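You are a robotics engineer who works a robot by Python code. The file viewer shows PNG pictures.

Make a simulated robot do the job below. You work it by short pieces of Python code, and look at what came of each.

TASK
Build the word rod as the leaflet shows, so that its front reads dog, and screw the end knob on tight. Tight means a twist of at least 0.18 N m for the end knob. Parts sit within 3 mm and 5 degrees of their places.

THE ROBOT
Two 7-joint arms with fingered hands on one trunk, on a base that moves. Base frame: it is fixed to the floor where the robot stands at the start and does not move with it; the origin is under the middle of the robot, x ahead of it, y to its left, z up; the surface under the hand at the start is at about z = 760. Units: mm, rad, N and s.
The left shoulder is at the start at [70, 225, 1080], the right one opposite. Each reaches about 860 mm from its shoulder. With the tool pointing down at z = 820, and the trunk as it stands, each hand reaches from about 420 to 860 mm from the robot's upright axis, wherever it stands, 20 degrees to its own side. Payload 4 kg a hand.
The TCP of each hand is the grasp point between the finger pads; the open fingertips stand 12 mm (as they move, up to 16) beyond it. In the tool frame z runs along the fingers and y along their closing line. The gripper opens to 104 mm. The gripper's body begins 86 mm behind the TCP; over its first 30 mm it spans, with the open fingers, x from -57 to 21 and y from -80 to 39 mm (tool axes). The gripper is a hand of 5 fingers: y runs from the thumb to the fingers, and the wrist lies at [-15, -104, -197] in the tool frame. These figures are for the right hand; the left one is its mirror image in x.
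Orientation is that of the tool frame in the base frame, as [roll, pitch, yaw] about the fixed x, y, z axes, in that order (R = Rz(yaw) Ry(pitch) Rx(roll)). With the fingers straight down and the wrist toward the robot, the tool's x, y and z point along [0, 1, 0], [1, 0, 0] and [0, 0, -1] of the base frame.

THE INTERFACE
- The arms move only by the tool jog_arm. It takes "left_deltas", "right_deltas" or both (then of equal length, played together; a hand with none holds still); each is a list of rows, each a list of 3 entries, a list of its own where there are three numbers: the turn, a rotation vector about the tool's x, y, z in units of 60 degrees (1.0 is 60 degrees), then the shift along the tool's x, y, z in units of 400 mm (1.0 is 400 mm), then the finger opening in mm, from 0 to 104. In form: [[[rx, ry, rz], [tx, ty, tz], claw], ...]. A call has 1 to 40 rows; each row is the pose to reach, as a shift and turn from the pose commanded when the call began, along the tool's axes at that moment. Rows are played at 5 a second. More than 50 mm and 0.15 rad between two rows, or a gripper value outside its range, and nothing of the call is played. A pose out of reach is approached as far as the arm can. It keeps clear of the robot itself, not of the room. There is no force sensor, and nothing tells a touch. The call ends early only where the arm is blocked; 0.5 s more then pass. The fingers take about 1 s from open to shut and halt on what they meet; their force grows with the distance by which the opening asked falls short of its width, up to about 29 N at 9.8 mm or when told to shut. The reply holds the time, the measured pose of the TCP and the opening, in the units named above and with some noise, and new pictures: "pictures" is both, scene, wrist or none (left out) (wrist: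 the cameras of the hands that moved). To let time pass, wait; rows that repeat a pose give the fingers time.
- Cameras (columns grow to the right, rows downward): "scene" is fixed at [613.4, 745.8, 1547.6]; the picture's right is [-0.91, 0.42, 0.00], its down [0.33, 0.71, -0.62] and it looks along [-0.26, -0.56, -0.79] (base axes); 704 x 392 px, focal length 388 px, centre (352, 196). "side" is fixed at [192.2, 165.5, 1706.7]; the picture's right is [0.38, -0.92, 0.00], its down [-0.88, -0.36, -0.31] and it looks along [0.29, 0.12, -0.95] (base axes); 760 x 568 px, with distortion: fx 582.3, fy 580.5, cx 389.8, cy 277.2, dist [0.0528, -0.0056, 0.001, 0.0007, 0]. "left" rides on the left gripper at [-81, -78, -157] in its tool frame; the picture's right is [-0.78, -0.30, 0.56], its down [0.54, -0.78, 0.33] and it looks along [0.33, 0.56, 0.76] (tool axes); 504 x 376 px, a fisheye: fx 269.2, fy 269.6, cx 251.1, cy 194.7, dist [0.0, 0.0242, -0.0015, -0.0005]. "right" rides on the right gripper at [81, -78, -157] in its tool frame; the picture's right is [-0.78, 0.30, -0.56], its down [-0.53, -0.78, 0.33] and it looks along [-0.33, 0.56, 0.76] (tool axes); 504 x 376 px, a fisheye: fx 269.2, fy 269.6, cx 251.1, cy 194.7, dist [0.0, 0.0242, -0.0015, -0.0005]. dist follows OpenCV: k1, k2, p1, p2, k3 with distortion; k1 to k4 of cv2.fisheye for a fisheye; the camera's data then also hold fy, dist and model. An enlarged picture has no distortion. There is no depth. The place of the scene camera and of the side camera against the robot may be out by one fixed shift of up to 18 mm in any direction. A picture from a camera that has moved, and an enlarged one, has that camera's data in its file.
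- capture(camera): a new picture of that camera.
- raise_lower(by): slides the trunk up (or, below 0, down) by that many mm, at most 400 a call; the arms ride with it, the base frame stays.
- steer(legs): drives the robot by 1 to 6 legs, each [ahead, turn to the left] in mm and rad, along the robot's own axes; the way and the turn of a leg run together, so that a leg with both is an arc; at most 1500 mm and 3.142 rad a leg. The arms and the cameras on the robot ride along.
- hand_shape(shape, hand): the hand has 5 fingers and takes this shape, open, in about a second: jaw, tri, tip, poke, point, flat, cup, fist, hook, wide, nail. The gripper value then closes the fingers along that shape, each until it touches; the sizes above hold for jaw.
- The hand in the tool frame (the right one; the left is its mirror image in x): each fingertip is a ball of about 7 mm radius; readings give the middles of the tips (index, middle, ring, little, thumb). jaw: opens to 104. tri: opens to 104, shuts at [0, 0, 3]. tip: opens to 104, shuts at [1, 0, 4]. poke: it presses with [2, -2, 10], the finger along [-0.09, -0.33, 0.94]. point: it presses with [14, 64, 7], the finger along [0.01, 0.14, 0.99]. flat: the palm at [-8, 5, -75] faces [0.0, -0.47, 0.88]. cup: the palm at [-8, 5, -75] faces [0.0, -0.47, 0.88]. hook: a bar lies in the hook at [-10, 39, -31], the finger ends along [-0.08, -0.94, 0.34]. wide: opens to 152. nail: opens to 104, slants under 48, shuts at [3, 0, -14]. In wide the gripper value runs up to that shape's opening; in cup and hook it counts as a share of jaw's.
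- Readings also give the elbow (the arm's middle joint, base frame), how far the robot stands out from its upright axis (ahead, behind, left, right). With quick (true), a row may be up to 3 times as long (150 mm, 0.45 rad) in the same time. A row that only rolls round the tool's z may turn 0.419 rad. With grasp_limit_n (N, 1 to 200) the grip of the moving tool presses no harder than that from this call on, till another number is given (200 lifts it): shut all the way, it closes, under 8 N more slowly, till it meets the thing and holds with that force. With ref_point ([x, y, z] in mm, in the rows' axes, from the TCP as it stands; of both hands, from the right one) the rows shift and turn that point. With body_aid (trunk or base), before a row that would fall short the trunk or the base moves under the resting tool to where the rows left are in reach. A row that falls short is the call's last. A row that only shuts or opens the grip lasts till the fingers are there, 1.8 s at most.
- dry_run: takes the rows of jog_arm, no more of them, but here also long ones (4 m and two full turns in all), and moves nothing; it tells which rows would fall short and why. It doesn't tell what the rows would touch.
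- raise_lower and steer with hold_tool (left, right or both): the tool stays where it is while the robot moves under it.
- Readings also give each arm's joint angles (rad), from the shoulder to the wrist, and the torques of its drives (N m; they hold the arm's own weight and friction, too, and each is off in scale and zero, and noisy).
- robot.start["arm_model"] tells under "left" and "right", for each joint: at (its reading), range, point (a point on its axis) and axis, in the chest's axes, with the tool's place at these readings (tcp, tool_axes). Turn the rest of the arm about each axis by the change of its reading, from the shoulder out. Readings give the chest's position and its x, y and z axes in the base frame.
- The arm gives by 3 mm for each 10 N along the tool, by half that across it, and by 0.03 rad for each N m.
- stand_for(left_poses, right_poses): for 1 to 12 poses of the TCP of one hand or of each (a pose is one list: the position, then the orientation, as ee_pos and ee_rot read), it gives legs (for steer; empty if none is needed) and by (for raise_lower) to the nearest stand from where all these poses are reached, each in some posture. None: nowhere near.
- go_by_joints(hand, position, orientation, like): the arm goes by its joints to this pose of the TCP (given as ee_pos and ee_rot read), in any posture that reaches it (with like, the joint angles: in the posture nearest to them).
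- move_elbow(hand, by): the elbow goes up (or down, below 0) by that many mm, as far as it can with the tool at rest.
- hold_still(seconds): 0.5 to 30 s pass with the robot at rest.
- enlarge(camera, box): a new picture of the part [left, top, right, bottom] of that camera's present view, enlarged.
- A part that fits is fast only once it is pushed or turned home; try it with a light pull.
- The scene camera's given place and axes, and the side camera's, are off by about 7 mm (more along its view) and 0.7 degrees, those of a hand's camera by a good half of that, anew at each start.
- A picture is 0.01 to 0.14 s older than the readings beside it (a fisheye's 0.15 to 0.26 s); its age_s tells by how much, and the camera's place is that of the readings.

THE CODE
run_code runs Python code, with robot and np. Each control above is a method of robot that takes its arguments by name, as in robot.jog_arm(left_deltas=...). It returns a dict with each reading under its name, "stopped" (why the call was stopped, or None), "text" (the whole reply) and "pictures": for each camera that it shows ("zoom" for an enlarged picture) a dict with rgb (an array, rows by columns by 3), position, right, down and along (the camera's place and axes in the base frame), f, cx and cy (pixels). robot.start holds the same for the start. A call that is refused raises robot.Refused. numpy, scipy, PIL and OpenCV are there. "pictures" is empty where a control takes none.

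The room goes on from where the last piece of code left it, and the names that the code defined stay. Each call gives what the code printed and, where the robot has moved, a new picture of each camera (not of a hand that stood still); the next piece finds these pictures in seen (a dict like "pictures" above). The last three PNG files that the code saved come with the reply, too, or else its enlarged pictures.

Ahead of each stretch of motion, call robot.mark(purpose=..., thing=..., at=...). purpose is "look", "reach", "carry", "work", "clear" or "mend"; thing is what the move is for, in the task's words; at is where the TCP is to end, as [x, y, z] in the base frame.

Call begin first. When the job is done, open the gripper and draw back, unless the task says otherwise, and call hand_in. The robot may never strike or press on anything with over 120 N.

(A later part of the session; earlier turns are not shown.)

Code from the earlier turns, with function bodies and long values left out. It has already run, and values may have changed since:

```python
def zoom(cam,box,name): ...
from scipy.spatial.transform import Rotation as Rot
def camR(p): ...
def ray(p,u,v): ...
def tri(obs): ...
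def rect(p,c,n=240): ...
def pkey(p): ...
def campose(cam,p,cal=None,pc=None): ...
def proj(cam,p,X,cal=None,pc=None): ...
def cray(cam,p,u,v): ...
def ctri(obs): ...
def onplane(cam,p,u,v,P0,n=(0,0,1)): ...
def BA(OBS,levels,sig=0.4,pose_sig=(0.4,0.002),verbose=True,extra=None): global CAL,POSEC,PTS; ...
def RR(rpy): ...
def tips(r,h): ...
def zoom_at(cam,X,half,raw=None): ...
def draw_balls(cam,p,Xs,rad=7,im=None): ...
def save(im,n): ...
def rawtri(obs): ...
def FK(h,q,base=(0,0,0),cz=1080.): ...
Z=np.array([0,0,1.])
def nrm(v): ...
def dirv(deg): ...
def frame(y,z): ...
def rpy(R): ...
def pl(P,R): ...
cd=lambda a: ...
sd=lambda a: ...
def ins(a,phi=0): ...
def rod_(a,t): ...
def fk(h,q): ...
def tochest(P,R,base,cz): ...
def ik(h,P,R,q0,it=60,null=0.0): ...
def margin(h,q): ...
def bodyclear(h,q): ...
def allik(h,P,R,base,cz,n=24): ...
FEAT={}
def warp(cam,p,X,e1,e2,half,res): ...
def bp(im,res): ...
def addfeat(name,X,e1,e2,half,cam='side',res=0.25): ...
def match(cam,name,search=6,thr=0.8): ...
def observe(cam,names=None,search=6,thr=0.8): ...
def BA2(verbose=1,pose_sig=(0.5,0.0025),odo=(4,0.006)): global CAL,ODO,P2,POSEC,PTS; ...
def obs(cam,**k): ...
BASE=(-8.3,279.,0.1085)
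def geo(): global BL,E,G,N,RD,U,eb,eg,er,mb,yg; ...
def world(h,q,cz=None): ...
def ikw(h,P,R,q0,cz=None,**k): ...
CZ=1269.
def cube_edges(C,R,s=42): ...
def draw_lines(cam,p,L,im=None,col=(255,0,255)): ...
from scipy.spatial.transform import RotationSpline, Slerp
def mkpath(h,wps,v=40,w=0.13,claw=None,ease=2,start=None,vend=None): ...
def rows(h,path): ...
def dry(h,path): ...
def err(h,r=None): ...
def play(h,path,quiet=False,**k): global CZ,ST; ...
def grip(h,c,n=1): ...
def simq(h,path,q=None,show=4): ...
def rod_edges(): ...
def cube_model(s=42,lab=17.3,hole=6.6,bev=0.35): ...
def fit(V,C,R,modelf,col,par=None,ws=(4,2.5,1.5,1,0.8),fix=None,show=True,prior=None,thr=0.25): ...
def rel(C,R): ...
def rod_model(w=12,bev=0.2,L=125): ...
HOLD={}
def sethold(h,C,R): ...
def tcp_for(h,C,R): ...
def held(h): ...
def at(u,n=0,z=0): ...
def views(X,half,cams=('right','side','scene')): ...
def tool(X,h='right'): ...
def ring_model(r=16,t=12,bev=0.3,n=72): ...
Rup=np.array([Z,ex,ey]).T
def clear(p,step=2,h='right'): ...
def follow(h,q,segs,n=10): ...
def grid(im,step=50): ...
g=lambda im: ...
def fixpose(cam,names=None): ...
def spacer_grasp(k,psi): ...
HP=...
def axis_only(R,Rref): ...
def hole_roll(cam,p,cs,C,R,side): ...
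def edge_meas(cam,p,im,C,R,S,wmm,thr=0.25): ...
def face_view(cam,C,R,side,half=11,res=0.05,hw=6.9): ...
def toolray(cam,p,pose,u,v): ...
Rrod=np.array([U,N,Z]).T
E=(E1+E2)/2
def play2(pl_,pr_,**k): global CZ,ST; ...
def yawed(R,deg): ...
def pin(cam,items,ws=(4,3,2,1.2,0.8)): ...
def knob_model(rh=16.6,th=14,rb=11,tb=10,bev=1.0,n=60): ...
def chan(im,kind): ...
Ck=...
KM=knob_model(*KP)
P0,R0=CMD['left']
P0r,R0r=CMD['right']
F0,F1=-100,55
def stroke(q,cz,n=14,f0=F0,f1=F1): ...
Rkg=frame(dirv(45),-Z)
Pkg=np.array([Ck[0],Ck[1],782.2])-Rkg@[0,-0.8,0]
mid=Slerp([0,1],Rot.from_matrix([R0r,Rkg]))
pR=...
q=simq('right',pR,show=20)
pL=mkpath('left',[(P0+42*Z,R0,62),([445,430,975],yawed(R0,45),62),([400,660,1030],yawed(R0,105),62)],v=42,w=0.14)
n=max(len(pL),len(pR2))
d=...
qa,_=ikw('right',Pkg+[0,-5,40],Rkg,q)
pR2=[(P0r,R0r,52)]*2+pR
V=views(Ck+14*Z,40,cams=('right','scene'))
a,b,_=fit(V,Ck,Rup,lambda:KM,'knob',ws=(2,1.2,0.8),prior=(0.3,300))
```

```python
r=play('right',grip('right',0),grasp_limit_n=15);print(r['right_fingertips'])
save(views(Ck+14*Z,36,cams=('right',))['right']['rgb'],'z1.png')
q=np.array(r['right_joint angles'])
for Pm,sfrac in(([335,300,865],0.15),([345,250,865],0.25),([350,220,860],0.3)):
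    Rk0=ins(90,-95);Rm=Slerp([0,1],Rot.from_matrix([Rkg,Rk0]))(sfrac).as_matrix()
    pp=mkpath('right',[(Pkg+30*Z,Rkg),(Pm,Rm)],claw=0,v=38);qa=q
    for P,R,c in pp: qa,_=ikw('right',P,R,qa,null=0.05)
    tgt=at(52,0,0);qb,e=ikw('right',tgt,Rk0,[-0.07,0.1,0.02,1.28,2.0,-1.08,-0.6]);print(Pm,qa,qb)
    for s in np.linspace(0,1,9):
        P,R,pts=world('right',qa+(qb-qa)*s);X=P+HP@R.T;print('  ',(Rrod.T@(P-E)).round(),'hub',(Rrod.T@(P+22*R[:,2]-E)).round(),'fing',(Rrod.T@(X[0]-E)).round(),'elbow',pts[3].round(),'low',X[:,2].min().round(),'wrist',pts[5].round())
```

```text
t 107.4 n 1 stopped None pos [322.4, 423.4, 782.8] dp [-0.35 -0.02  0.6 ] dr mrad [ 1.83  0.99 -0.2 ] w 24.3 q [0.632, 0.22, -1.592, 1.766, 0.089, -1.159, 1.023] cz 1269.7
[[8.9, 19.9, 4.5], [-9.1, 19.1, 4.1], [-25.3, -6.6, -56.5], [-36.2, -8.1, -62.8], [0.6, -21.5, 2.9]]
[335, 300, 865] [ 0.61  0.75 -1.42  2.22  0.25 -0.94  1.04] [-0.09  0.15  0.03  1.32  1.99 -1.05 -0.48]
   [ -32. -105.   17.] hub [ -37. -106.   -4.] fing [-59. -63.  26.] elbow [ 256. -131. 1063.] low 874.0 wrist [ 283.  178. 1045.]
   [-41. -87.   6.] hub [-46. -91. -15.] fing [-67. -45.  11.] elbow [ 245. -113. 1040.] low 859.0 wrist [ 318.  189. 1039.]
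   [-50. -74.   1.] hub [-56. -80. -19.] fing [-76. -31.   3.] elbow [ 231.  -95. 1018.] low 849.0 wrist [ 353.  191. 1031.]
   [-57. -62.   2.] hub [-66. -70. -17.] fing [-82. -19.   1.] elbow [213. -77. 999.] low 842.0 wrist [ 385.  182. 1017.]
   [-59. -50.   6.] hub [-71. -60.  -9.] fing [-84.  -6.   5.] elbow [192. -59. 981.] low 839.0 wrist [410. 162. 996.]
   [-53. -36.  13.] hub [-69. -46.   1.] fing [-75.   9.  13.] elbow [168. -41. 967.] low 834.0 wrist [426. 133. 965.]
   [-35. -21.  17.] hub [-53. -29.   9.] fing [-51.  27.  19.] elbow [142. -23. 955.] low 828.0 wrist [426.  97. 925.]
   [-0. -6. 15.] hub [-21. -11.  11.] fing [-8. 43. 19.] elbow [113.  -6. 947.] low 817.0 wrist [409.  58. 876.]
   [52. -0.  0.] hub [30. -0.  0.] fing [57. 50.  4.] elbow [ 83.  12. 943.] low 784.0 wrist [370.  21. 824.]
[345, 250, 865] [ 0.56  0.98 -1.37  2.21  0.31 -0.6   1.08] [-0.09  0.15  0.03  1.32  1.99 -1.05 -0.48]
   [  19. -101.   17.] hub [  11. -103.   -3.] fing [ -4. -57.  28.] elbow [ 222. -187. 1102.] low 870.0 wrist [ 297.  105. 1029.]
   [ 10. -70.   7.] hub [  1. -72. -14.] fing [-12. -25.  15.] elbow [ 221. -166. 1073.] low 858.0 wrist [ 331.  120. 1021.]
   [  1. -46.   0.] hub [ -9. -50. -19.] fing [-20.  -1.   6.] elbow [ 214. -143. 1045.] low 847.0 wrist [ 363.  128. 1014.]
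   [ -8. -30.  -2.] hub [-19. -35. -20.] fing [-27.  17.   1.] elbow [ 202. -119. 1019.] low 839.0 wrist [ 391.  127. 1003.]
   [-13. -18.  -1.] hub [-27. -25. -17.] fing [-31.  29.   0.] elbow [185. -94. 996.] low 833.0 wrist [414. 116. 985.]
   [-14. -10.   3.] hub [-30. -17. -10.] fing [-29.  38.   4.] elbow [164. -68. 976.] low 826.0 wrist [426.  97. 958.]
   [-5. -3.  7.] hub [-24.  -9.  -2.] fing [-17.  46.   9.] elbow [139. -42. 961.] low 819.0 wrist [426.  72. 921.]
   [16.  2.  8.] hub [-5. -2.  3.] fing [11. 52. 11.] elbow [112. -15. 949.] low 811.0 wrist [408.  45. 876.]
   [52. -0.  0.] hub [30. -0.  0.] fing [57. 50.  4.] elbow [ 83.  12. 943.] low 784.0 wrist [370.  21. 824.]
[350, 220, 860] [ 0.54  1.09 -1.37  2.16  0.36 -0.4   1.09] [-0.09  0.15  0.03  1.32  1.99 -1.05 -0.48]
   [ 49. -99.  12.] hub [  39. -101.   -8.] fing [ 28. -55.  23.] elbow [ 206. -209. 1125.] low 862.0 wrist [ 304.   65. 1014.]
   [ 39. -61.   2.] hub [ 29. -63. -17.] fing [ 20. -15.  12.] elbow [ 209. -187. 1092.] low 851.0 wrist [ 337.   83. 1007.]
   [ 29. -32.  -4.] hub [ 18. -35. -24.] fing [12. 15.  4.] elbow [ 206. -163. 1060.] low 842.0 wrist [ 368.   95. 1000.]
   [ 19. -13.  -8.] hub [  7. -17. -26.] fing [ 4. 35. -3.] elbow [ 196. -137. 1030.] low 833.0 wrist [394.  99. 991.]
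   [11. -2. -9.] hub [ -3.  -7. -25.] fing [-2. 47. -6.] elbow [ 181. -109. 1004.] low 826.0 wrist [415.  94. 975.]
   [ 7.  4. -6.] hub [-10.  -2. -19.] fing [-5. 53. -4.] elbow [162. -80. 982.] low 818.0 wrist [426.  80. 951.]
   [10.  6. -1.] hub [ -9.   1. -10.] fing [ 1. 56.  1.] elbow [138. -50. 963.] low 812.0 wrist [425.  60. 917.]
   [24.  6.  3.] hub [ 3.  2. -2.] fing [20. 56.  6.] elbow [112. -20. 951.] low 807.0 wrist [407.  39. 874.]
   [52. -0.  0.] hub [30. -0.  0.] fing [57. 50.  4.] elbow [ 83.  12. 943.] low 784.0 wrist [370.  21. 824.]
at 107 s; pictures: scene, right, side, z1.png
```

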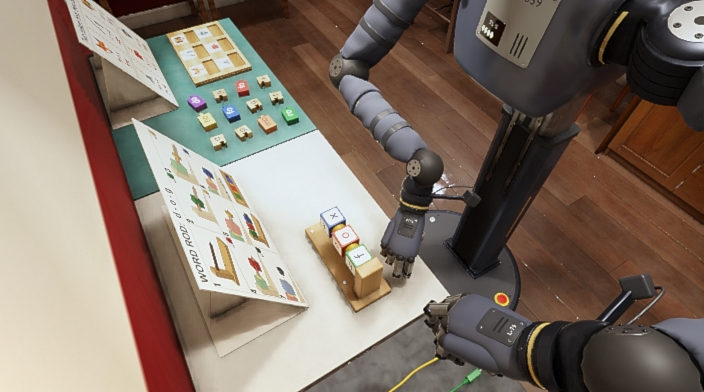

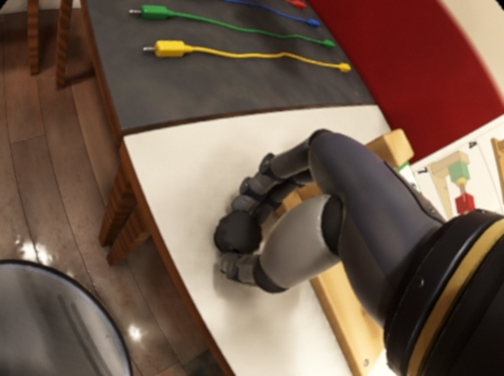

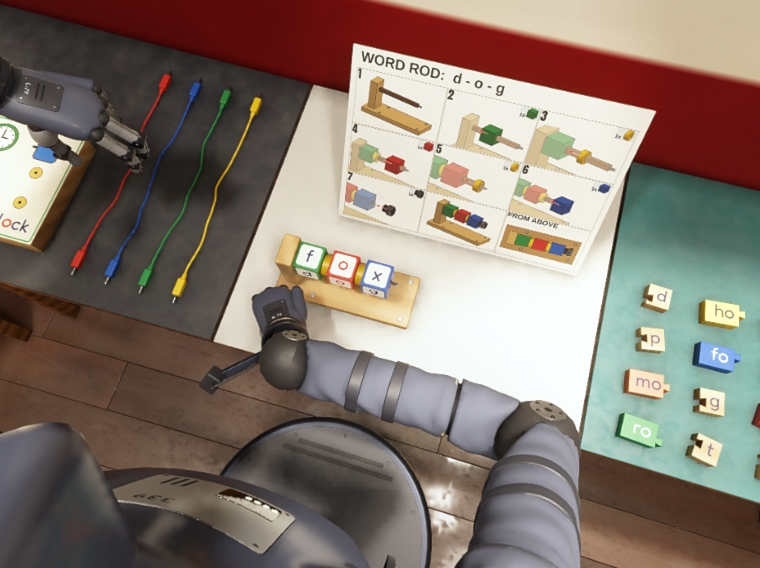

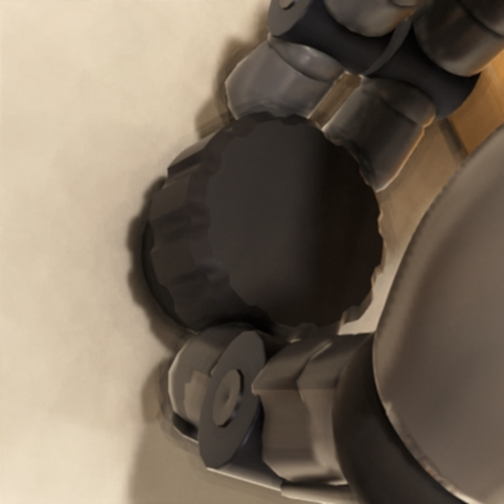

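```python
def boxdist(Xr):
    d=np.maximum(np.maximum(np.array([-173,-25,-80])-Xr,Xr-np.array([2,25,25])),0);d2=np.linalg.norm(Xr-[8,0,0],axis=1)-6
    return np.minimum(np.linalg.norm(d,axis=1),d2)
KPTS=np.array([[a*12,b*12,22] for a,b in((1,0),(-1,0),(0,1),(0,-1))]+[[a*18,b*18,10] for a,b in((1,0),(-1,0),(0,1),(0,-1))]+[[18,40,8],[-18,40,8],[0,-38,10]])
for Pm,sfrac,tg in(([335,250,880],0.2,(100,-25,35)),([335,215,880],0.25,(95,-20,25)),([330,215,870],0.25,(90,-35,15)),([330,330,900],0.1,(70,-10,60))):
    Rk0=ins(90,-95);Rm=Slerp([0,1],Rot.from_matrix([Rkg,Rk0]))(sfrac).as_matrix()
    pp=mkpath('right',[(Pkg+30*Z,Rkg),(Pm,Rm)],claw=0,v=38);qa=q
    for P,R,c in pp: qa,_=ikw('right',P,R,qa,null=0.05)
    qb,e=ikw('right',at(*tg),Rk0,[-0.12,0.15,0.02,1.4,2.0,-1.05,-0.5]);dm=[];lo=[]
    for s in np.linspace(0,1,25):
        P,R,pts=world('right',qa+(qb-qa)*s);X=P+np.vstack([HP,KPTS])@R.T;dm.append(boxdist((X-E)@Rrod).min());lo.append(X[:,2].min())
    qc=qb
    for s in np.linspace(0,1,5): qc,_=ikw('right',at(*tg)*(1-s)+at(44)*s,Rk0,qc)
    print(Pm,tg,qa,qb,'clear %.0f low %.0f'%(min(dm),min(lo)),qc,stroke(qc,1270,f0=-95)[:4])
```

```text
[335, 250, 880] (100, -25, 35) [ 0.58  0.97 -1.37  2.29  0.31 -0.75  1.04] [-0.19  0.25  0.09  1.49  2.04 -1.07 -0.38] clear 0 low 819 [-0.09  0.15  0.01  1.33  1.99 -1.04 -0.49] (np.float64(15.576003815883839), np.float64(0.25715319084608845), np.float64(0.36383538816192446), array([ 0.52,  0.4 , -0.63,  1.02,  1.77, -1.75,  2.3 ]))
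[335, 215, 880] (95, -20, 25) [ 0.55  1.12 -1.36  2.28  0.34 -0.53  1.06] [-0.17  0.24  0.08  1.44  2.04 -1.08 -0.41] clear 0 low 809 [-0.09  0.14  0.01  1.33  1.99 -1.04 -0.49] (np.float64(15.572693713366476), np.float64(0.25671694320302896), np.float64(0.3637856199568645), array([ 0.52,  0.4 , -0.63,  1.02,  1.77, -1.75,  2.3 ]))
[330, 215, 870] (90, -35, 15) [ 0.52  1.11 -1.38  2.27  0.29 -0.52  1.09] [-0.2   0.22  0.08  1.44  2.04 -1.09 -0.45] clear 0 low 799 [-0.09  0.15  0.01  1.33  1.99 -1.04 -0.49] (np.float64(15.576953350143974), np.float64(0.25727468428738365), np.float64(0.36384921337213505), array([ 0.52,  0.4 , -0.63,  1.02,  1.77, -1.75,  2.3 ]))
[330, 330, 900] (70, -10, 60) [ 0.68  0.61 -1.41  2.27  0.29 -1.2   1.01] [-0.17  0.23  0.03  1.58  1.98 -0.98 -0.29] clear 13 low 844 [-0.09  0.15  0.01  1.33  1.99 -1.04 -0.49] (np.float64(15.57879541446004), np.float64(0.2575196149077321), np.float64(0.36387703843580405), array([ 0.52,  0.4 , -0.63,  1.02,  1.77, -1.75,  2.3 ]))
at 107 s; pictures: none, as the robot has not moved
```

```python
res=[];Rk0=ins(90,-95);slr=Slerp([0,1],Rot.from_matrix([Rkg,Rk0]))
for Pm in([320,400,900],[320,380,930],[320,330,910],[325,260,900],[330,180,880],[340,150,860]):
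  for sfrac in(0,0.2):
    Rm=slr(sfrac).as_matrix();pp=mkpath('right',[(Pkg+30*Z,Rkg),(Pm,Rm)],claw=0,v=45);qa=q;ok=True
    for P,R,c in pp: qa,e=ikw('right',P,R,qa,null=0.05);ok&=e<1e-3
    if not ok or margin('right',qa).min()<0.1: continue
    for tg in((65,-10,60),(70,-20,75),(90,-10,50),(110,-10,30),(120,0,10),(80,-60,50),(100,-70,20)):
        qb,e=ikw('right',at(*tg),Rk0,[-0.12,0.15,0.02,1.4,2.0,-1.05,-0.5]);dm=[];lo=[];Pp=[]
        for s in np.linspace(0,1,17):
            P,R,pts=world('right',qa+(qb-qa)*s);X=P+np.vstack([HP,KPTS])@R.T;dm.append(boxdist((X-E)@Rrod).min());lo.append(X[:,2].min());Pp.append(P)
        L=np.linalg.norm(np.array(Pm)-Pkg)+np.linalg.norm(np.diff(Pp,axis=0),axis=1).sum()+np.linalg.norm(at(*tg)-at(44))
        res.append((L,min(dm),min(lo),Pm,sfrac,tg,margin('right',qa).min()))
for x in sorted([x for x in res if x[1]>32],key=lambda x:x[0])[:8]: print('len %.0f clear %.0f low %.0f'%x[:3],x[3:])
```

```text
len 562 clear 34 low 794 ([340, 150, 860], 0.2, (120, 0, 10), np.float64(0.2784091734601599))
at 107 s; pictures: none, as the robot has not moved
```

```python
def swivel(q,dz,h='right'):
    P,R,pts=world(h,q);z0=pts[3][2];q=q.copy()
    for i in range(300):
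        p,T,pp_,ax=fk(h,q);J=np.vstack([np.cross(ax,p-pp_).T/300,ax.T]);nv=np.linalg.svd(J)[2][-1]
        gz=(fk(h,q+nv*1e-3)[2][3][2]-pp_[3][2])/1e-3
        if abs(gz)<8: break
        qn,e=ikw(h,P,R,q+nv*0.03*np.sign(gz*dz))
        if e>1e-3 or margin(h,qn).min()<0.1: break
        q=qn
        if (world(h,q)[2][3][2]-z0)*np.sign(dz)>=abs(dz): break
    return q,world(h,q)[2][3]
for pre in(0,-45):
  for fm in(-95,-60,-45,-30,-10):
    Rk0=ins(90,fm);sl=Slerp([0,1],Rot.from_matrix([Rkg,Rk0]))
    qa=q if pre==0 else swivel(q,pre)[0]
    pp=mkpath('right',[(Pkg+30*Z,Rkg),([345,300,850],sl(0.3).as_matrix()),(at(66,-25,6),sl(0.85).as_matrix()),(at(44),Rk0)],claw=0,v=34);qs=[];dm=[]
    for P,R,c in pp: qa,e=ikw('right',P,R,qa,null=0.05);qs.append(qa);dm.append(boxdist((P+np.vstack([HP,KPTS])@R.T-E)@Rrod).min())
    qs=np.array(qs);q2,el=swivel(qa,-200)
    print(pre,fm,'n',len(pp),'max q6 %.2f'%qs[:,5].max(),qa,'elb z %.0f'%world('right',qa)[2][3][2],'clear %.0f'%min(dm[:-3]),'->',q2,el.round())
```

```text
0 -95 n 17 max q6 0.80 [ 0.44  0.75 -1.38  1.33  0.61  0.8   1.65] elb z 1042 clear 5 -> [-0.08  0.05  0.14  1.33 -1.29  1.13  2.69] [ 81.  44. 940.]
0 -60 n 18 max q6 0.56 [ 0.96  0.84 -2.04  1.58  1.18  0.56  1.84] elb z 1128 clear 3 -> [ 0.28  0.83 -1.04  1.58 -0.26  0.31  2.9 ] [ 185. -159. 1046.]
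0 -45 n 19 max q6 -0.29 [ 0.29  0.84 -0.99  1.63  2.19 -0.34  0.66] elb z 1050 clear 3 -> [-0.09  0.02  0.17  1.63  1.16 -1.28  0.79] [ 78.  50. 939.]
0 -30 n 20 max q6 -0.49 [ 0.35  0.85 -1.    1.64  1.9  -0.49  1.18] elb z 1057 clear 0 -> [-0.03  0.05  0.15  1.64  1.06 -1.41  1.09] [ 96.  46. 940.]
0 -10 n 22 max q6 -0.82 [ 0.37  0.79 -0.88  1.59  1.76 -0.82  1.58] elb z 1046 clear 2 -> [ 0.06  0.05  0.14  1.59  0.98 -1.64  1.41] [128.  48. 942.]
-45 -95 n 17 max q6 0.94 [ 0.7   0.75 -1.81  1.33  0.98  0.94  1.46] elb z 1072 clear 5 -> [-0.08  0.05  0.13  1.33 -1.29  1.13  2.69] [ 81.  42. 940.]
-45 -60 n 18 max q6 -0.42 [ 0.01  0.64 -0.57  1.58  2.07 -0.5   0.34] elb z 999 clear 3 -> [-0.12  0.03  0.16  1.58  1.33 -1.15  0.45] [ 68.  47. 940.]
-45 -45 n 19 max q6 -0.62 [ 0.03  0.64 -0.53  1.63  1.71 -0.62  0.9 ] elb z 999 clear 3 -> [-0.09  0.02  0.17  1.63  1.16 -1.28  0.79] [ 78.  51. 939.]
-45 -30 n 20 max q6 -0.87 [ 0.04  0.57 -0.42  1.64  1.5  -0.87  1.26] elb z 989 clear 0 -> [-0.03  0.04  0.15  1.64  1.05 -1.42  1.08] [ 96.  47. 940.]
-45 -10 n 22 max q6 -1.19 [ 0.11  0.5  -0.35  1.59  1.41 -1.19  1.59] elb z 980 clear 2 -> [ 0.06  0.05  0.14  1.59  0.98 -1.64  1.41] [128.  48. 942.]
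at 107 s; pictures: none, as the robot has not moved
```

```python
FM=-30;Rk0=ins(90,FM);sl=Slerp([0,1],Rot.from_matrix([Rkg,Rk0]))
pp=mkpath('right',[(Pkg+30*Z,Rkg),([330,300,848],sl(0.3).as_matrix()),(at(62,-62,6),sl(0.72).as_matrix()),(at(62,-10,1),sl(0.97).as_matrix()),(at(48),Rk0)],claw=0,v=36,w=0.14);qa=q
for P,R,c in pp:
    qa,e=ikw('right',P,R,qa,null=0.05);X=P+np.vstack([HP,KPTS])@R.T;print((Rrod.T@(P-E)).round(),qa,'clear %.0f low %.0f'%(boxdist((X-E)@Rrod).min(),X[:,2].min()))
print(robot.dry_run(right_deltas=rows('right',pp))['text'][:100])
```

```text
[-156. -103.  -54.] [ 0.64  0.23 -1.58  1.8   0.1  -1.19  1.01] clear 18 low 772
[-154. -103.  -31.] [ 0.66  0.23 -1.56  1.87  0.14 -1.25  1.  ] clear 30 low 795
[-127. -105.  -16.] [ 0.64  0.34 -1.49  1.97  0.2  -1.24  1.05] clear 32 low 809
[ -99. -107.   -9.] [ 0.61  0.45 -1.43  2.04  0.27 -1.19  1.1 ] clear 29 low 815
[ -73. -108.   -5.] [ 0.58  0.56 -1.37  2.09  0.35 -1.12  1.15] clear 27 low 819
[ -48. -110.   -2.] [ 0.54  0.66 -1.31  2.12  0.43 -1.03  1.19] clear 26 low 822
[ -28. -110.    0.] [ 0.51  0.75 -1.26  2.13  0.52 -0.95  1.23] clear 24 low 824
[ -10. -107.    2.] [ 0.49  0.83 -1.22  2.12  0.63 -0.85  1.26] clear 20 low 823
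[   9. -102.    3.] [ 0.47  0.9  -1.19  2.1   0.76 -0.76  1.27] clear 22 low 822
[ 27. -95.   4.] [ 0.46  0.95 -1.17  2.06  0.91 -0.66  1.26] clear 32 low 820
[ 42. -87.   5.] [ 0.46  1.   -1.17  2.01  1.08 -0.59  1.22] clear 31 low 818
[ 54. -77.   6.] [ 0.46  1.02 -1.17  1.95  1.27 -0.53  1.16] clear 36 low 816
[ 61. -67.   6.] [ 0.46  1.03 -1.16  1.9   1.45 -0.49  1.11] clear 41 low 815
[ 63. -56.   6.] [ 0.44  1.01 -1.14  1.85  1.59 -0.48  1.08] clear 39 low 813
[ 63. -44.   5.] [ 0.41  0.99 -1.11  1.79  1.72 -0.48  1.06] clear 40 low 811
[ 64. -31.   4.] [ 0.39  0.96 -1.07  1.74  1.84 -0.48  1.05] clear 35 low 804
[ 63. -17.   2.] [ 0.37  0.93 -1.03  1.68  1.93 -0.49  1.07] clear 28 low 798
[58. -6.  1.] [ 0.36  0.89 -1.02  1.65  1.96 -0.49  1.11] clear 23 low 794
[48.  0.  0.] [ 0.37  0.86 -1.02  1.63  1.95 -0.48  1.15] clear 16 low 793
every row is in reach
right fingertips at the last pose, as now bent (base frame): [[466.0, 239.0, 8
at 107 s; pictures: scene, side
```

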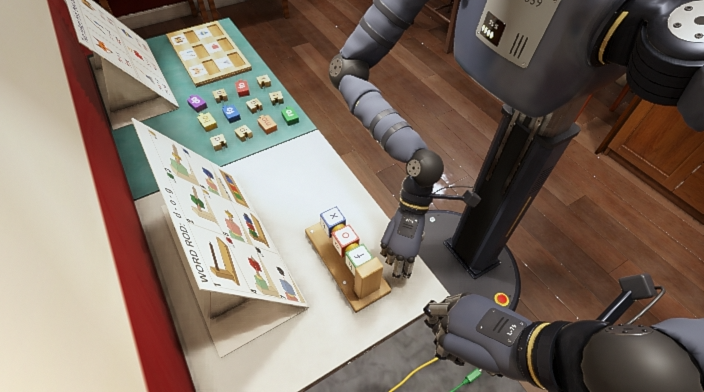

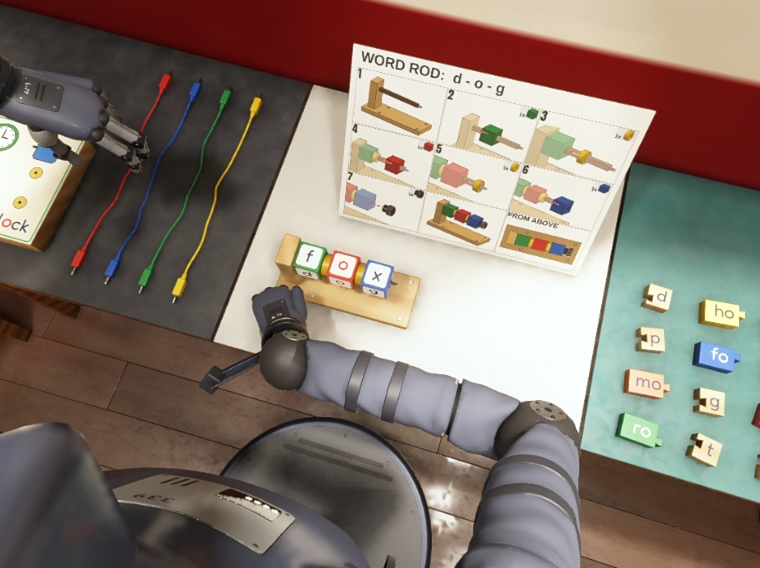

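```python
robot.mark(purpose='carry',thing='end knob',at=[float(x) for x in at(35)])
r=play('right',pp);q=np.array(r['right_joint angles']);z0=r['right_elbow'][2];print(r['right_elbow'])
best=[]
for dz in(-60,-75,-90,-100,-110):
    q2,el=swivel(q,dz);qq=q2
    for f in np.linspace(FM,-100,8): qq,e=ikw('right',at(32),ins(90,f),qq)
    s=stroke(qq,CZ);print(dz,q2,el.round(),qq,s and (round(s[0],1),round(s[1],2),round(s[2],2),s[3],round(s[5],2)))
```

```text
t 111.7 n 19 stopped None pos [448.4, 232.5, 848.0] dp [ 0.07 -0.27  0.  ] dr mrad [ 0.21 -3.4  -5.33] w 24.1 q [0.393, 0.876, -1.065, 1.641, 1.972, -0.452, 1.143] cz 1269.6
[207.1, -170.5, 1064.4]
-60 [ 0.08  0.66 -0.54  1.64  1.58 -0.78  1.26] [ 146. -125. 1004.] [-0.07  0.17 -0.07  1.29  2.12 -1.02 -0.65] (np.float64(17.2), np.float64(0.38), np.float64(0.39), array([ 0.62,  0.49, -0.89,  1.02,  1.99, -1.63,  2.26]), np.float64(0.04))
-75 [ 0.04  0.58 -0.43  1.64  1.51 -0.86  1.26] [ 133. -108.  991.] [-0.07  0.14 -0.03  1.29  2.08 -1.04 -0.63] (np.float64(16.8), np.float64(0.33), np.float64(0.39), array([ 0.57,  0.45, -0.78,  1.02,  1.9 , -1.68,  2.28]), np.float64(0.05))
-90 [-0.01  0.49 -0.31  1.64  1.42 -0.97  1.24] [119. -85. 976.] [-0.07  0.11  0.01  1.29  2.02 -1.07 -0.61] (np.float64(16.3), np.float64(0.27), np.float64(0.38), array([ 0.53,  0.41, -0.65,  1.02,  1.79, -1.74,  2.3 ]), np.float64(0.06))
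-100 [-0.03  0.4  -0.21  1.64  1.35 -1.06  1.22] [109. -61. 964.] [-0.07  0.08  0.06  1.29  1.97 -1.11 -0.59] (np.float64(15.8), np.float64(0.2), np.float64(0.36), array([ 0.49,  0.36, -0.52,  1.02,  1.68, -1.8 ,  2.31]), np.float64(0.06))
-110 [-0.05  0.31 -0.11  1.64  1.28 -1.16  1.2 ] [102. -36. 954.] [-0.07  0.04  0.11  1.29  1.91 -1.14 -0.58] (np.float64(15.3), np.float64(0.13), np.float64(0.35), array([ 0.46,  0.3 , -0.39,  1.02,  1.56, -1.87,  2.31]), np.float64(0.06))
at 112 s; pictures: scene, right, side
```

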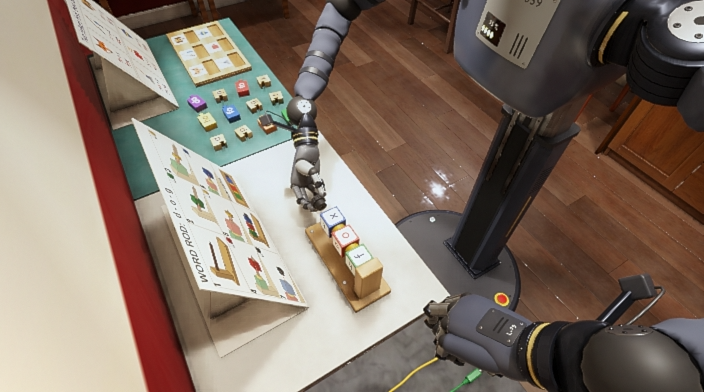

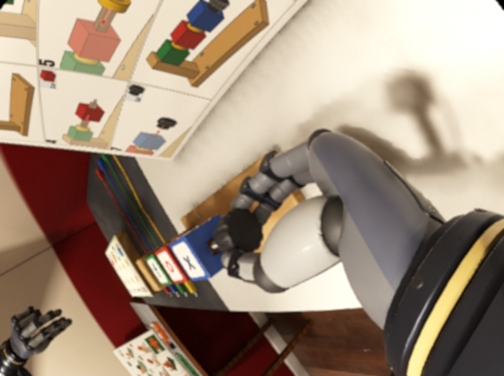

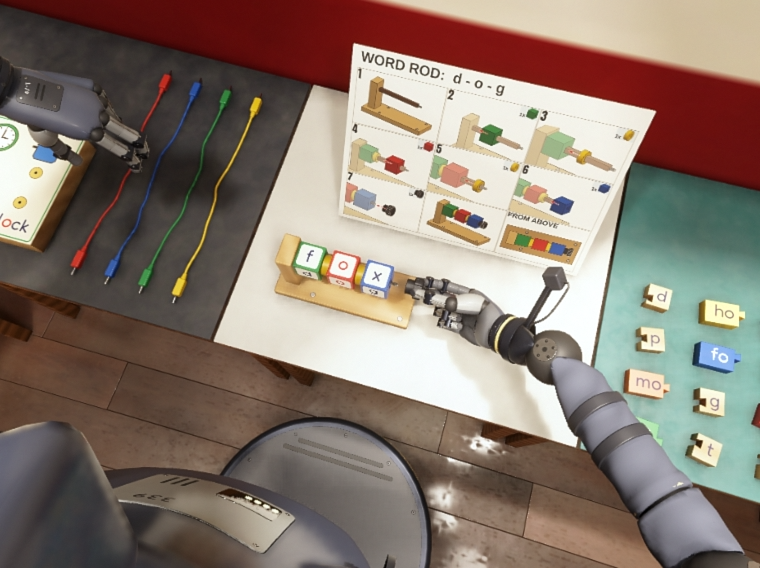

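```python
r=robot.move_elbow(hand='right',by=-75);ST=r;print(r['right_joint angles'],r['right_elbow'],r['stopped'],err('right'),r['chest position'])
obs('right',search=6,thr=0.85,names=[k for k in FEAT if k[0]=='L']);fixpose('right')
V=views(at(28),27)
for i,c in enumerate(V): save(grid(g(V[c]['rgb'])),'z%d.png'%(i+1))
```

```text
[0.056, 0.614, -0.469, 1.637, 1.538, -0.827, 1.258] [137.1, -119.3, 996.1] None (array([0.77, 0.03, 0.  ]), array([-0., -0., -0.])) [-7.1, 277.3, 1269.6]
right  L4:0.99(-0.7,-0.0) L9:0.99(-1.1,0.0) L10:0.98(-1.0,0.1) L11:0.99(-0.7,0.1) L13:0.99(-1.1,0.3) L14:0.98(-1.2,0.3) L15:1.00(-0.7,0.2)
pose fix 7 [ 0.08 -0.2  -0.18] [ 1.31  0.12 -0.11] cost 0.3
at 113 s; pictures: scene, side, z1.png, z2.png, z3.png
```

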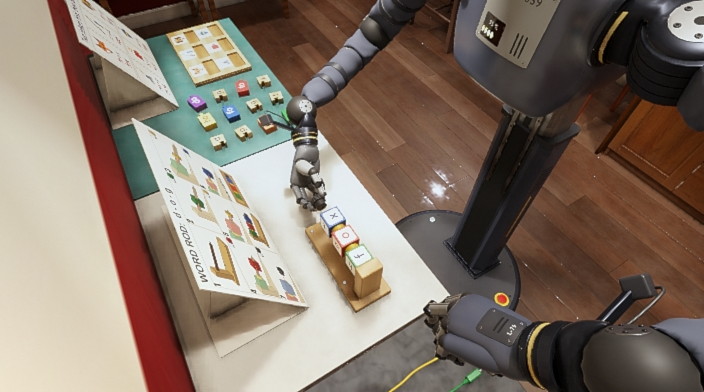

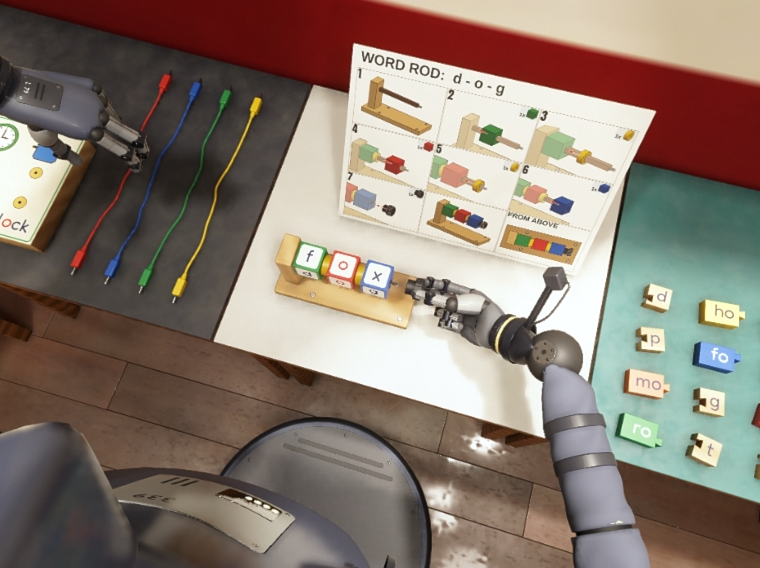

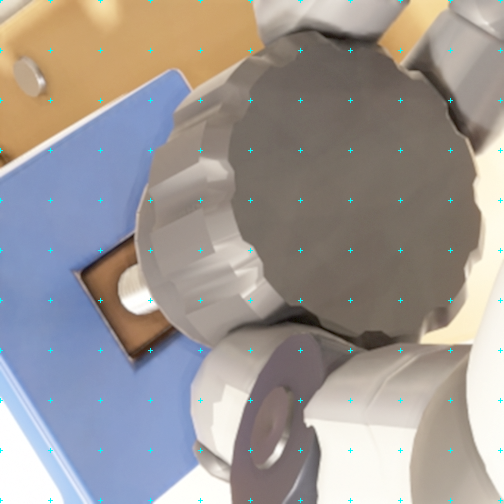

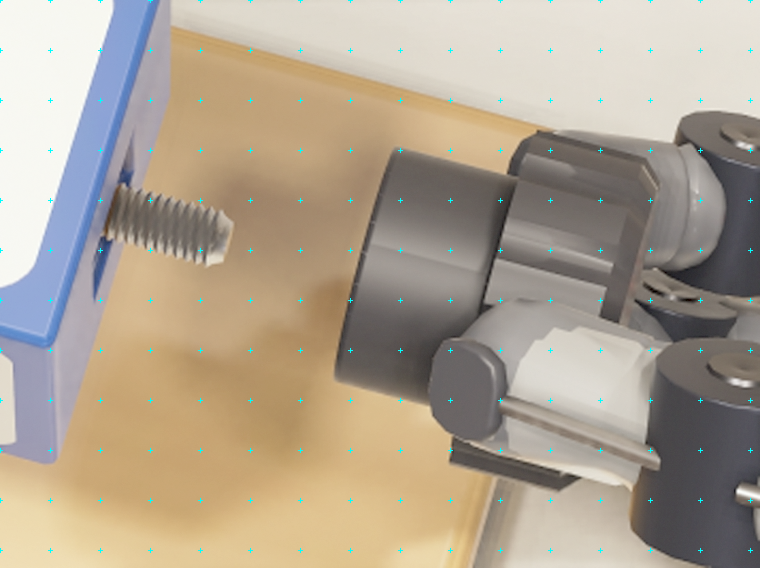

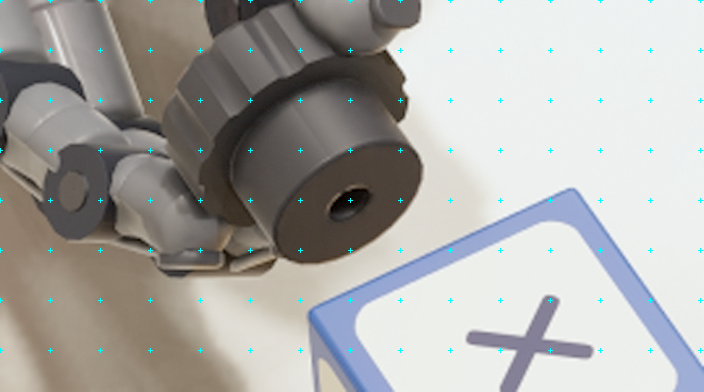

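```python
Hc,e=ctri([('side',V['side'],364,264),('scene',V['scene'],347.5,203)]);print('bore',Rrod.T@(Hc-E),e)
print('stud tip',Rrod.T@(onplane('side',V['side'],229,240,E[2])-E))
def hub_model(rb=11.5,tb=11.4,n=72):
    S=[];I=np.eye(3)
    for a in np.linspace(0,2*np.pi,n,endpoint=False):
        e=np.array([0,np.cos(a),np.sin(a)]);tg=np.cross(I[0],e)
        S.append((e*(rb-0.15)+I[0]*0.15,tg,nrm(e-I[0]),'rim',-I[0],e))
        for k in np.linspace(1,10,8): S.append((e*rb+I[0]*k,I[0],e,'cyl',e,None))
    return S
C,R,hp=fit({c:V[c] for c in('side','scene')},Hc,Rrod,lambda rb:hub_model(rb),'knob',par=[11.4],ws=(1.2,0.8,0.6),prior=(0.02,1));R=axis_only(R,Rrod);print(*rel(C,R))
def circ(C,R,x,r,n=36):
    a=np.linspace(0,2*np.pi,n+1);P=C+R[:,0]*x+r*(np.cos(a)[:,None]*R[:,1]+np.sin(a)[:,None]*R[:,2]);return list(zip(P[:-1],P[1:]))
L=circ(C,R,0,hp[0])+circ(C,R,25,15.4)+circ(C,R,12.5,17)+circ(C,R,0,3)
for i,c in enumerate(V): save(draw_lines(c,V[c],L,im=g(V[c]['rgb']).copy()),'z%d.png'%(i+1))
```

```text
bore [26.66  1.22  1.39] [0.18, 0.18]
stud tip [13.07  0.22  0.  ]
fit n {'side': 58, 'scene': 44} med res 0.03 [11.84]
u,n,z from rod end [26.44  1.2   1.18] turn deg about u,n,z [ 0.   -0.34  0.61]
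at 113 s; pictures: z1.png, z2.png, z3.png
```

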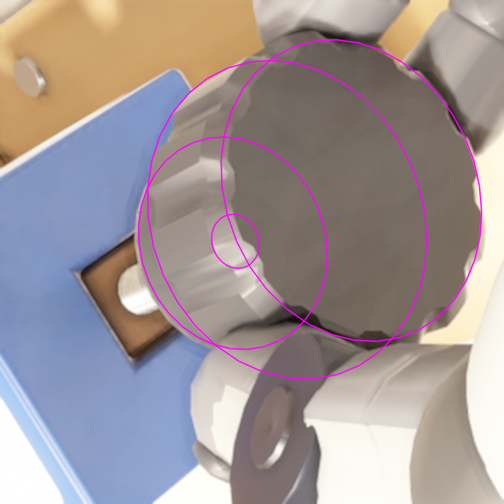

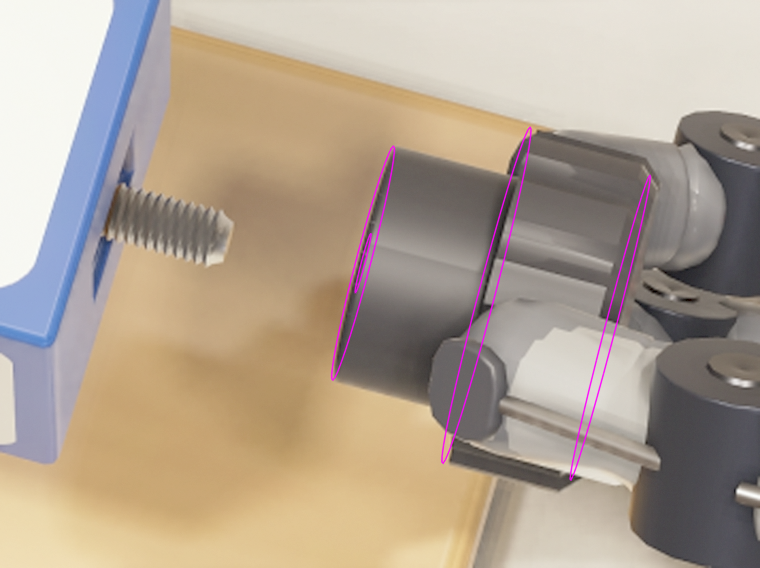

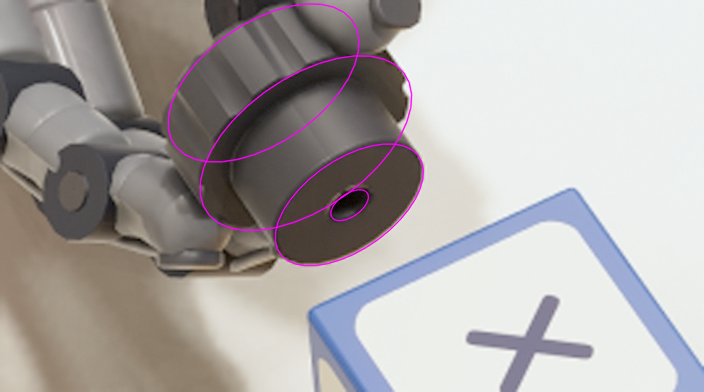

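```python
sethold('right',at(26.5,1.2,1.25),Rrod)   # the 0.7 degree lean is left to the pads
KH=HOLD['right'][0].copy();print(KH)
def kpose(u,f,n=0,z=0):
    R=ins(90,f);return at(u,n,z)-R@KH,R
def prof(n,e=2):
    sp=np.minimum(1,np.minimum((np.arange(n)+1)/(e+1),(n-np.arange(n))/(e+1)));return np.cumsum(sp)/sp.sum()
p=[kpose(26.5+(17-26.5)*s,FM+(-100-FM)*s,1.2*(1-s),1.25*(1-s))+(0,) for s in prof(7,1)]
try: r=play('right',p)
except robot.Refused as ex:
    print('refused',ex);p=[kpose(26.5+(17-26.5)*s,FM+(-100-FM)*s,1.2*(1-s),1.25*(1-s))+(0,) for s in prof(10,1)];r=play('right',p)
HM=hub_model(11.84)
def knob_now(u,show=True,half=27):
    V=views(at(u+2),half,cams=('side','scene'))
    C,R,_=fit(V,at(u),Rrod,lambda:HM,'knob',ws=(2.5,1.5,0.8,0.6),prior=(0.02,3),show=show);R=axis_only(R,Rrod);print('knob',*rel(C,R));return C,R,V
C,R,V=knob_now(17)
```

```text
[ 1.66 -0.48 21.5 ]
t 115.1 n 7 stopped None pos [448.2, 243.2, 847.2] dp [0.21 0.9  0.76] dr mrad [ 6.07  2.56 -2.88] w 23.9 q [-0.066, 0.169, -0.054, 1.271, 2.128, -1.031, -0.649] cz 1269.7
fit n {'side': 54, 'scene': 20} med res 0.04 []
knob u,n,z from rod end [16.18  1.03 -0.37] turn deg about u,n,z [-0.   -1.07 -0.03]
at 115 s; pictures: scene, right, side, z1.png, z2.png
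```

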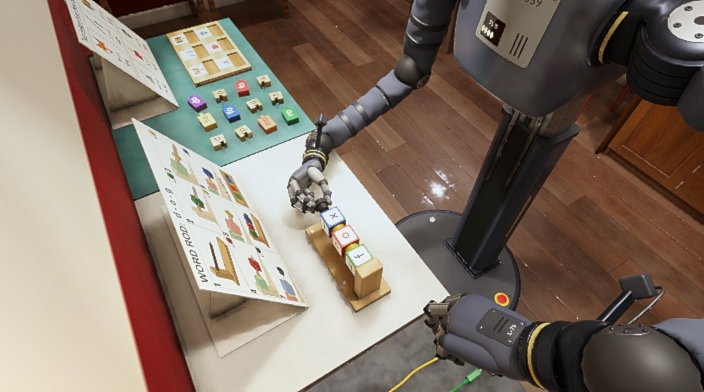

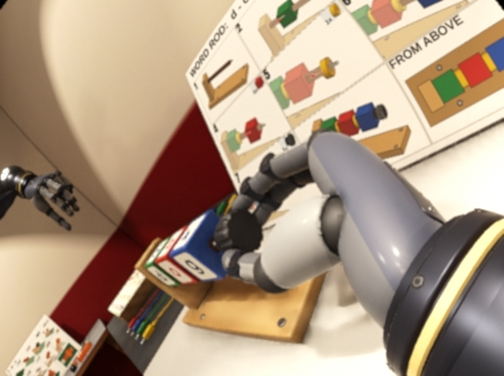

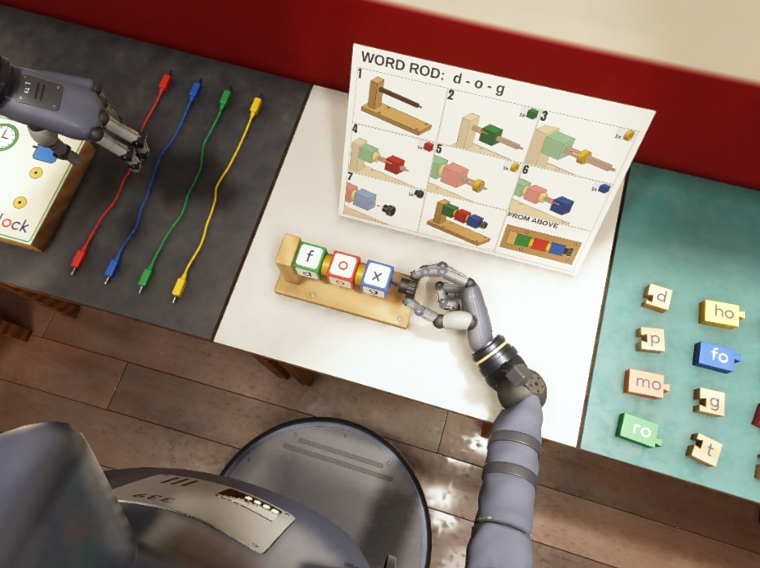

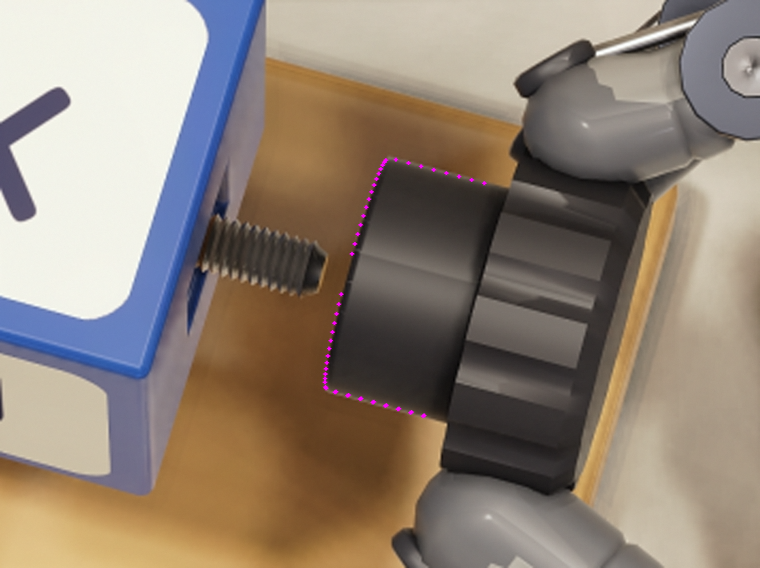

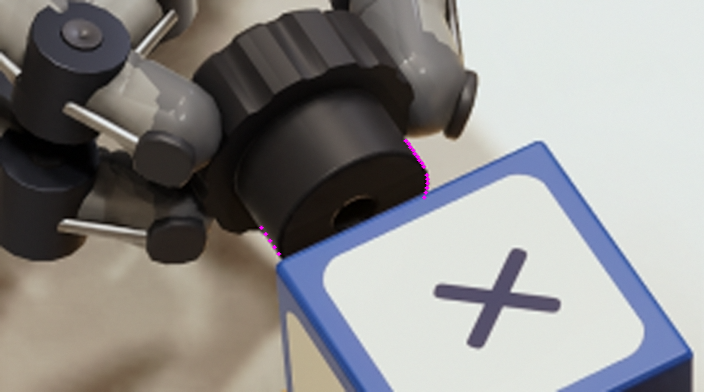

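```python
KH=np.array([0.71,-0.40,22.2]);WO=np.array([0.79,0.55])
def kpose(u,f,n=0,z=0):
    R=ins(90,f);return at(u,n-WO[0],z-WO[1])-R@KH,R
robot.mark(purpose='work',thing='end knob',at=[float(x) for x in kpose(1.6,-100)[0]])
r=play('right',[kpose(u,-100)+(0,) for u in(15,13.3,12,11)]);print(r['right_joint torques'])
C,R,V=knob_now(12,show=False);save(V['side']['rgb'],'z1.png')
```

```text
t 116.0 n 4 stopped None pos [446.6, 245.8, 845.6] dp [ 0.26 -1.64 -1.22] dr mrad [ 5.77  4.54 -2.88] w 23.9 q [-0.066, 0.202, -0.117, 1.278, 2.189, -0.988, -0.675] cz 1269.7
[7.67, 2.21, 1.03, 6.75, 0.89, -0.99, -0.02]
fit n {'side': 37, 'scene': 6} med res 0.04 []
knob u,n,z from rod end [10.94 -0.17 -0.38] turn deg about u,n,z [ 0.   -1.12  0.32]
at 116 s; pictures: scene, right, side, z1.png
```

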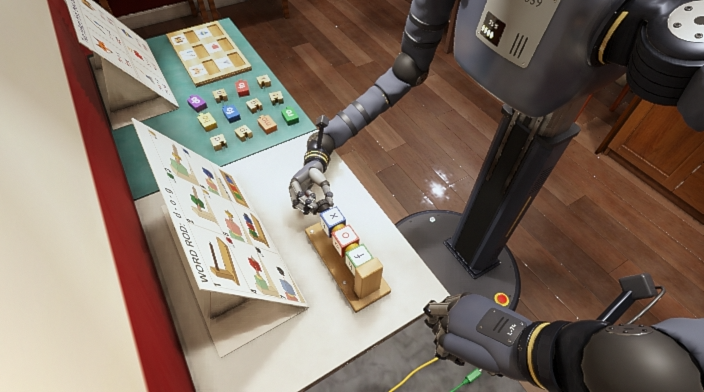

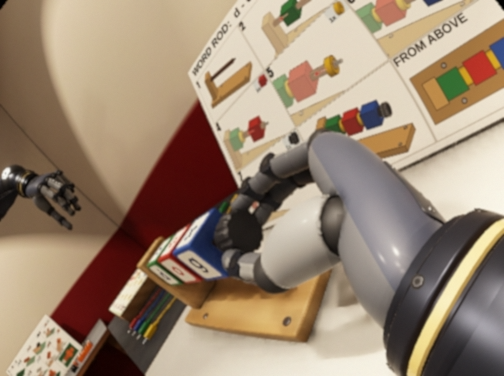

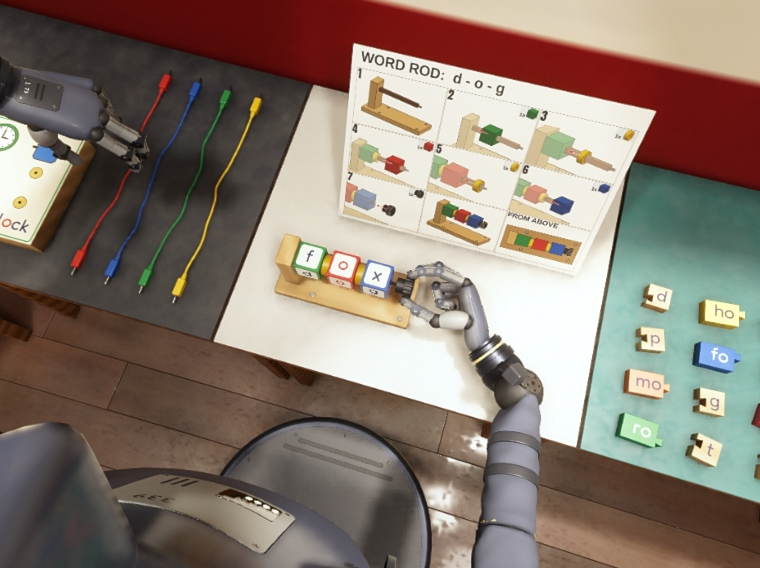

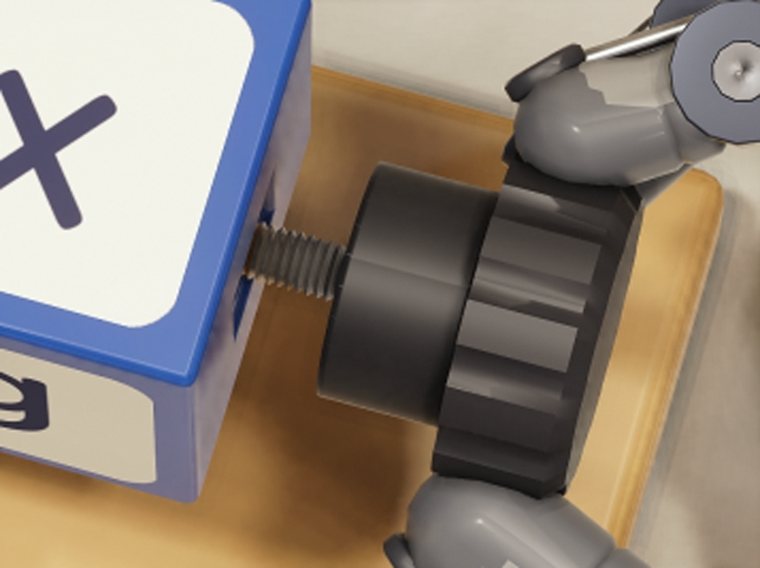

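```python
r=play('right',[kpose(u,-100)+(0,) for u in(9.5,8)]);print(r['right_joint torques'])
C,R,V=knob_now(9.5,show=False);save(V['side']['rgb'],'z1.png')
```

```text
t 116.7 n 2 stopped None pos [447.0, 251.0, 846.4] dp [ 1.01  0.58 -0.42] dr mrad [ 5.77  4.54 -2.88] w 23.9 q [-0.068, 0.197, -0.12, 1.283, 2.183, -0.981, -0.675] cz 1269.7
[7.65, 2.23, 0.82, 6.62, 0.94, -0.83, -0.06]
fit n {'side': 38, 'scene': 1} med res 0.03 []
knob u,n,z from rod end [ 7.29 -0.22 -0.1 ] turn deg about u,n,z [ 0.   -1.03  0.3 ]
at 117 s; pictures: scene, right, side, z1.png
```

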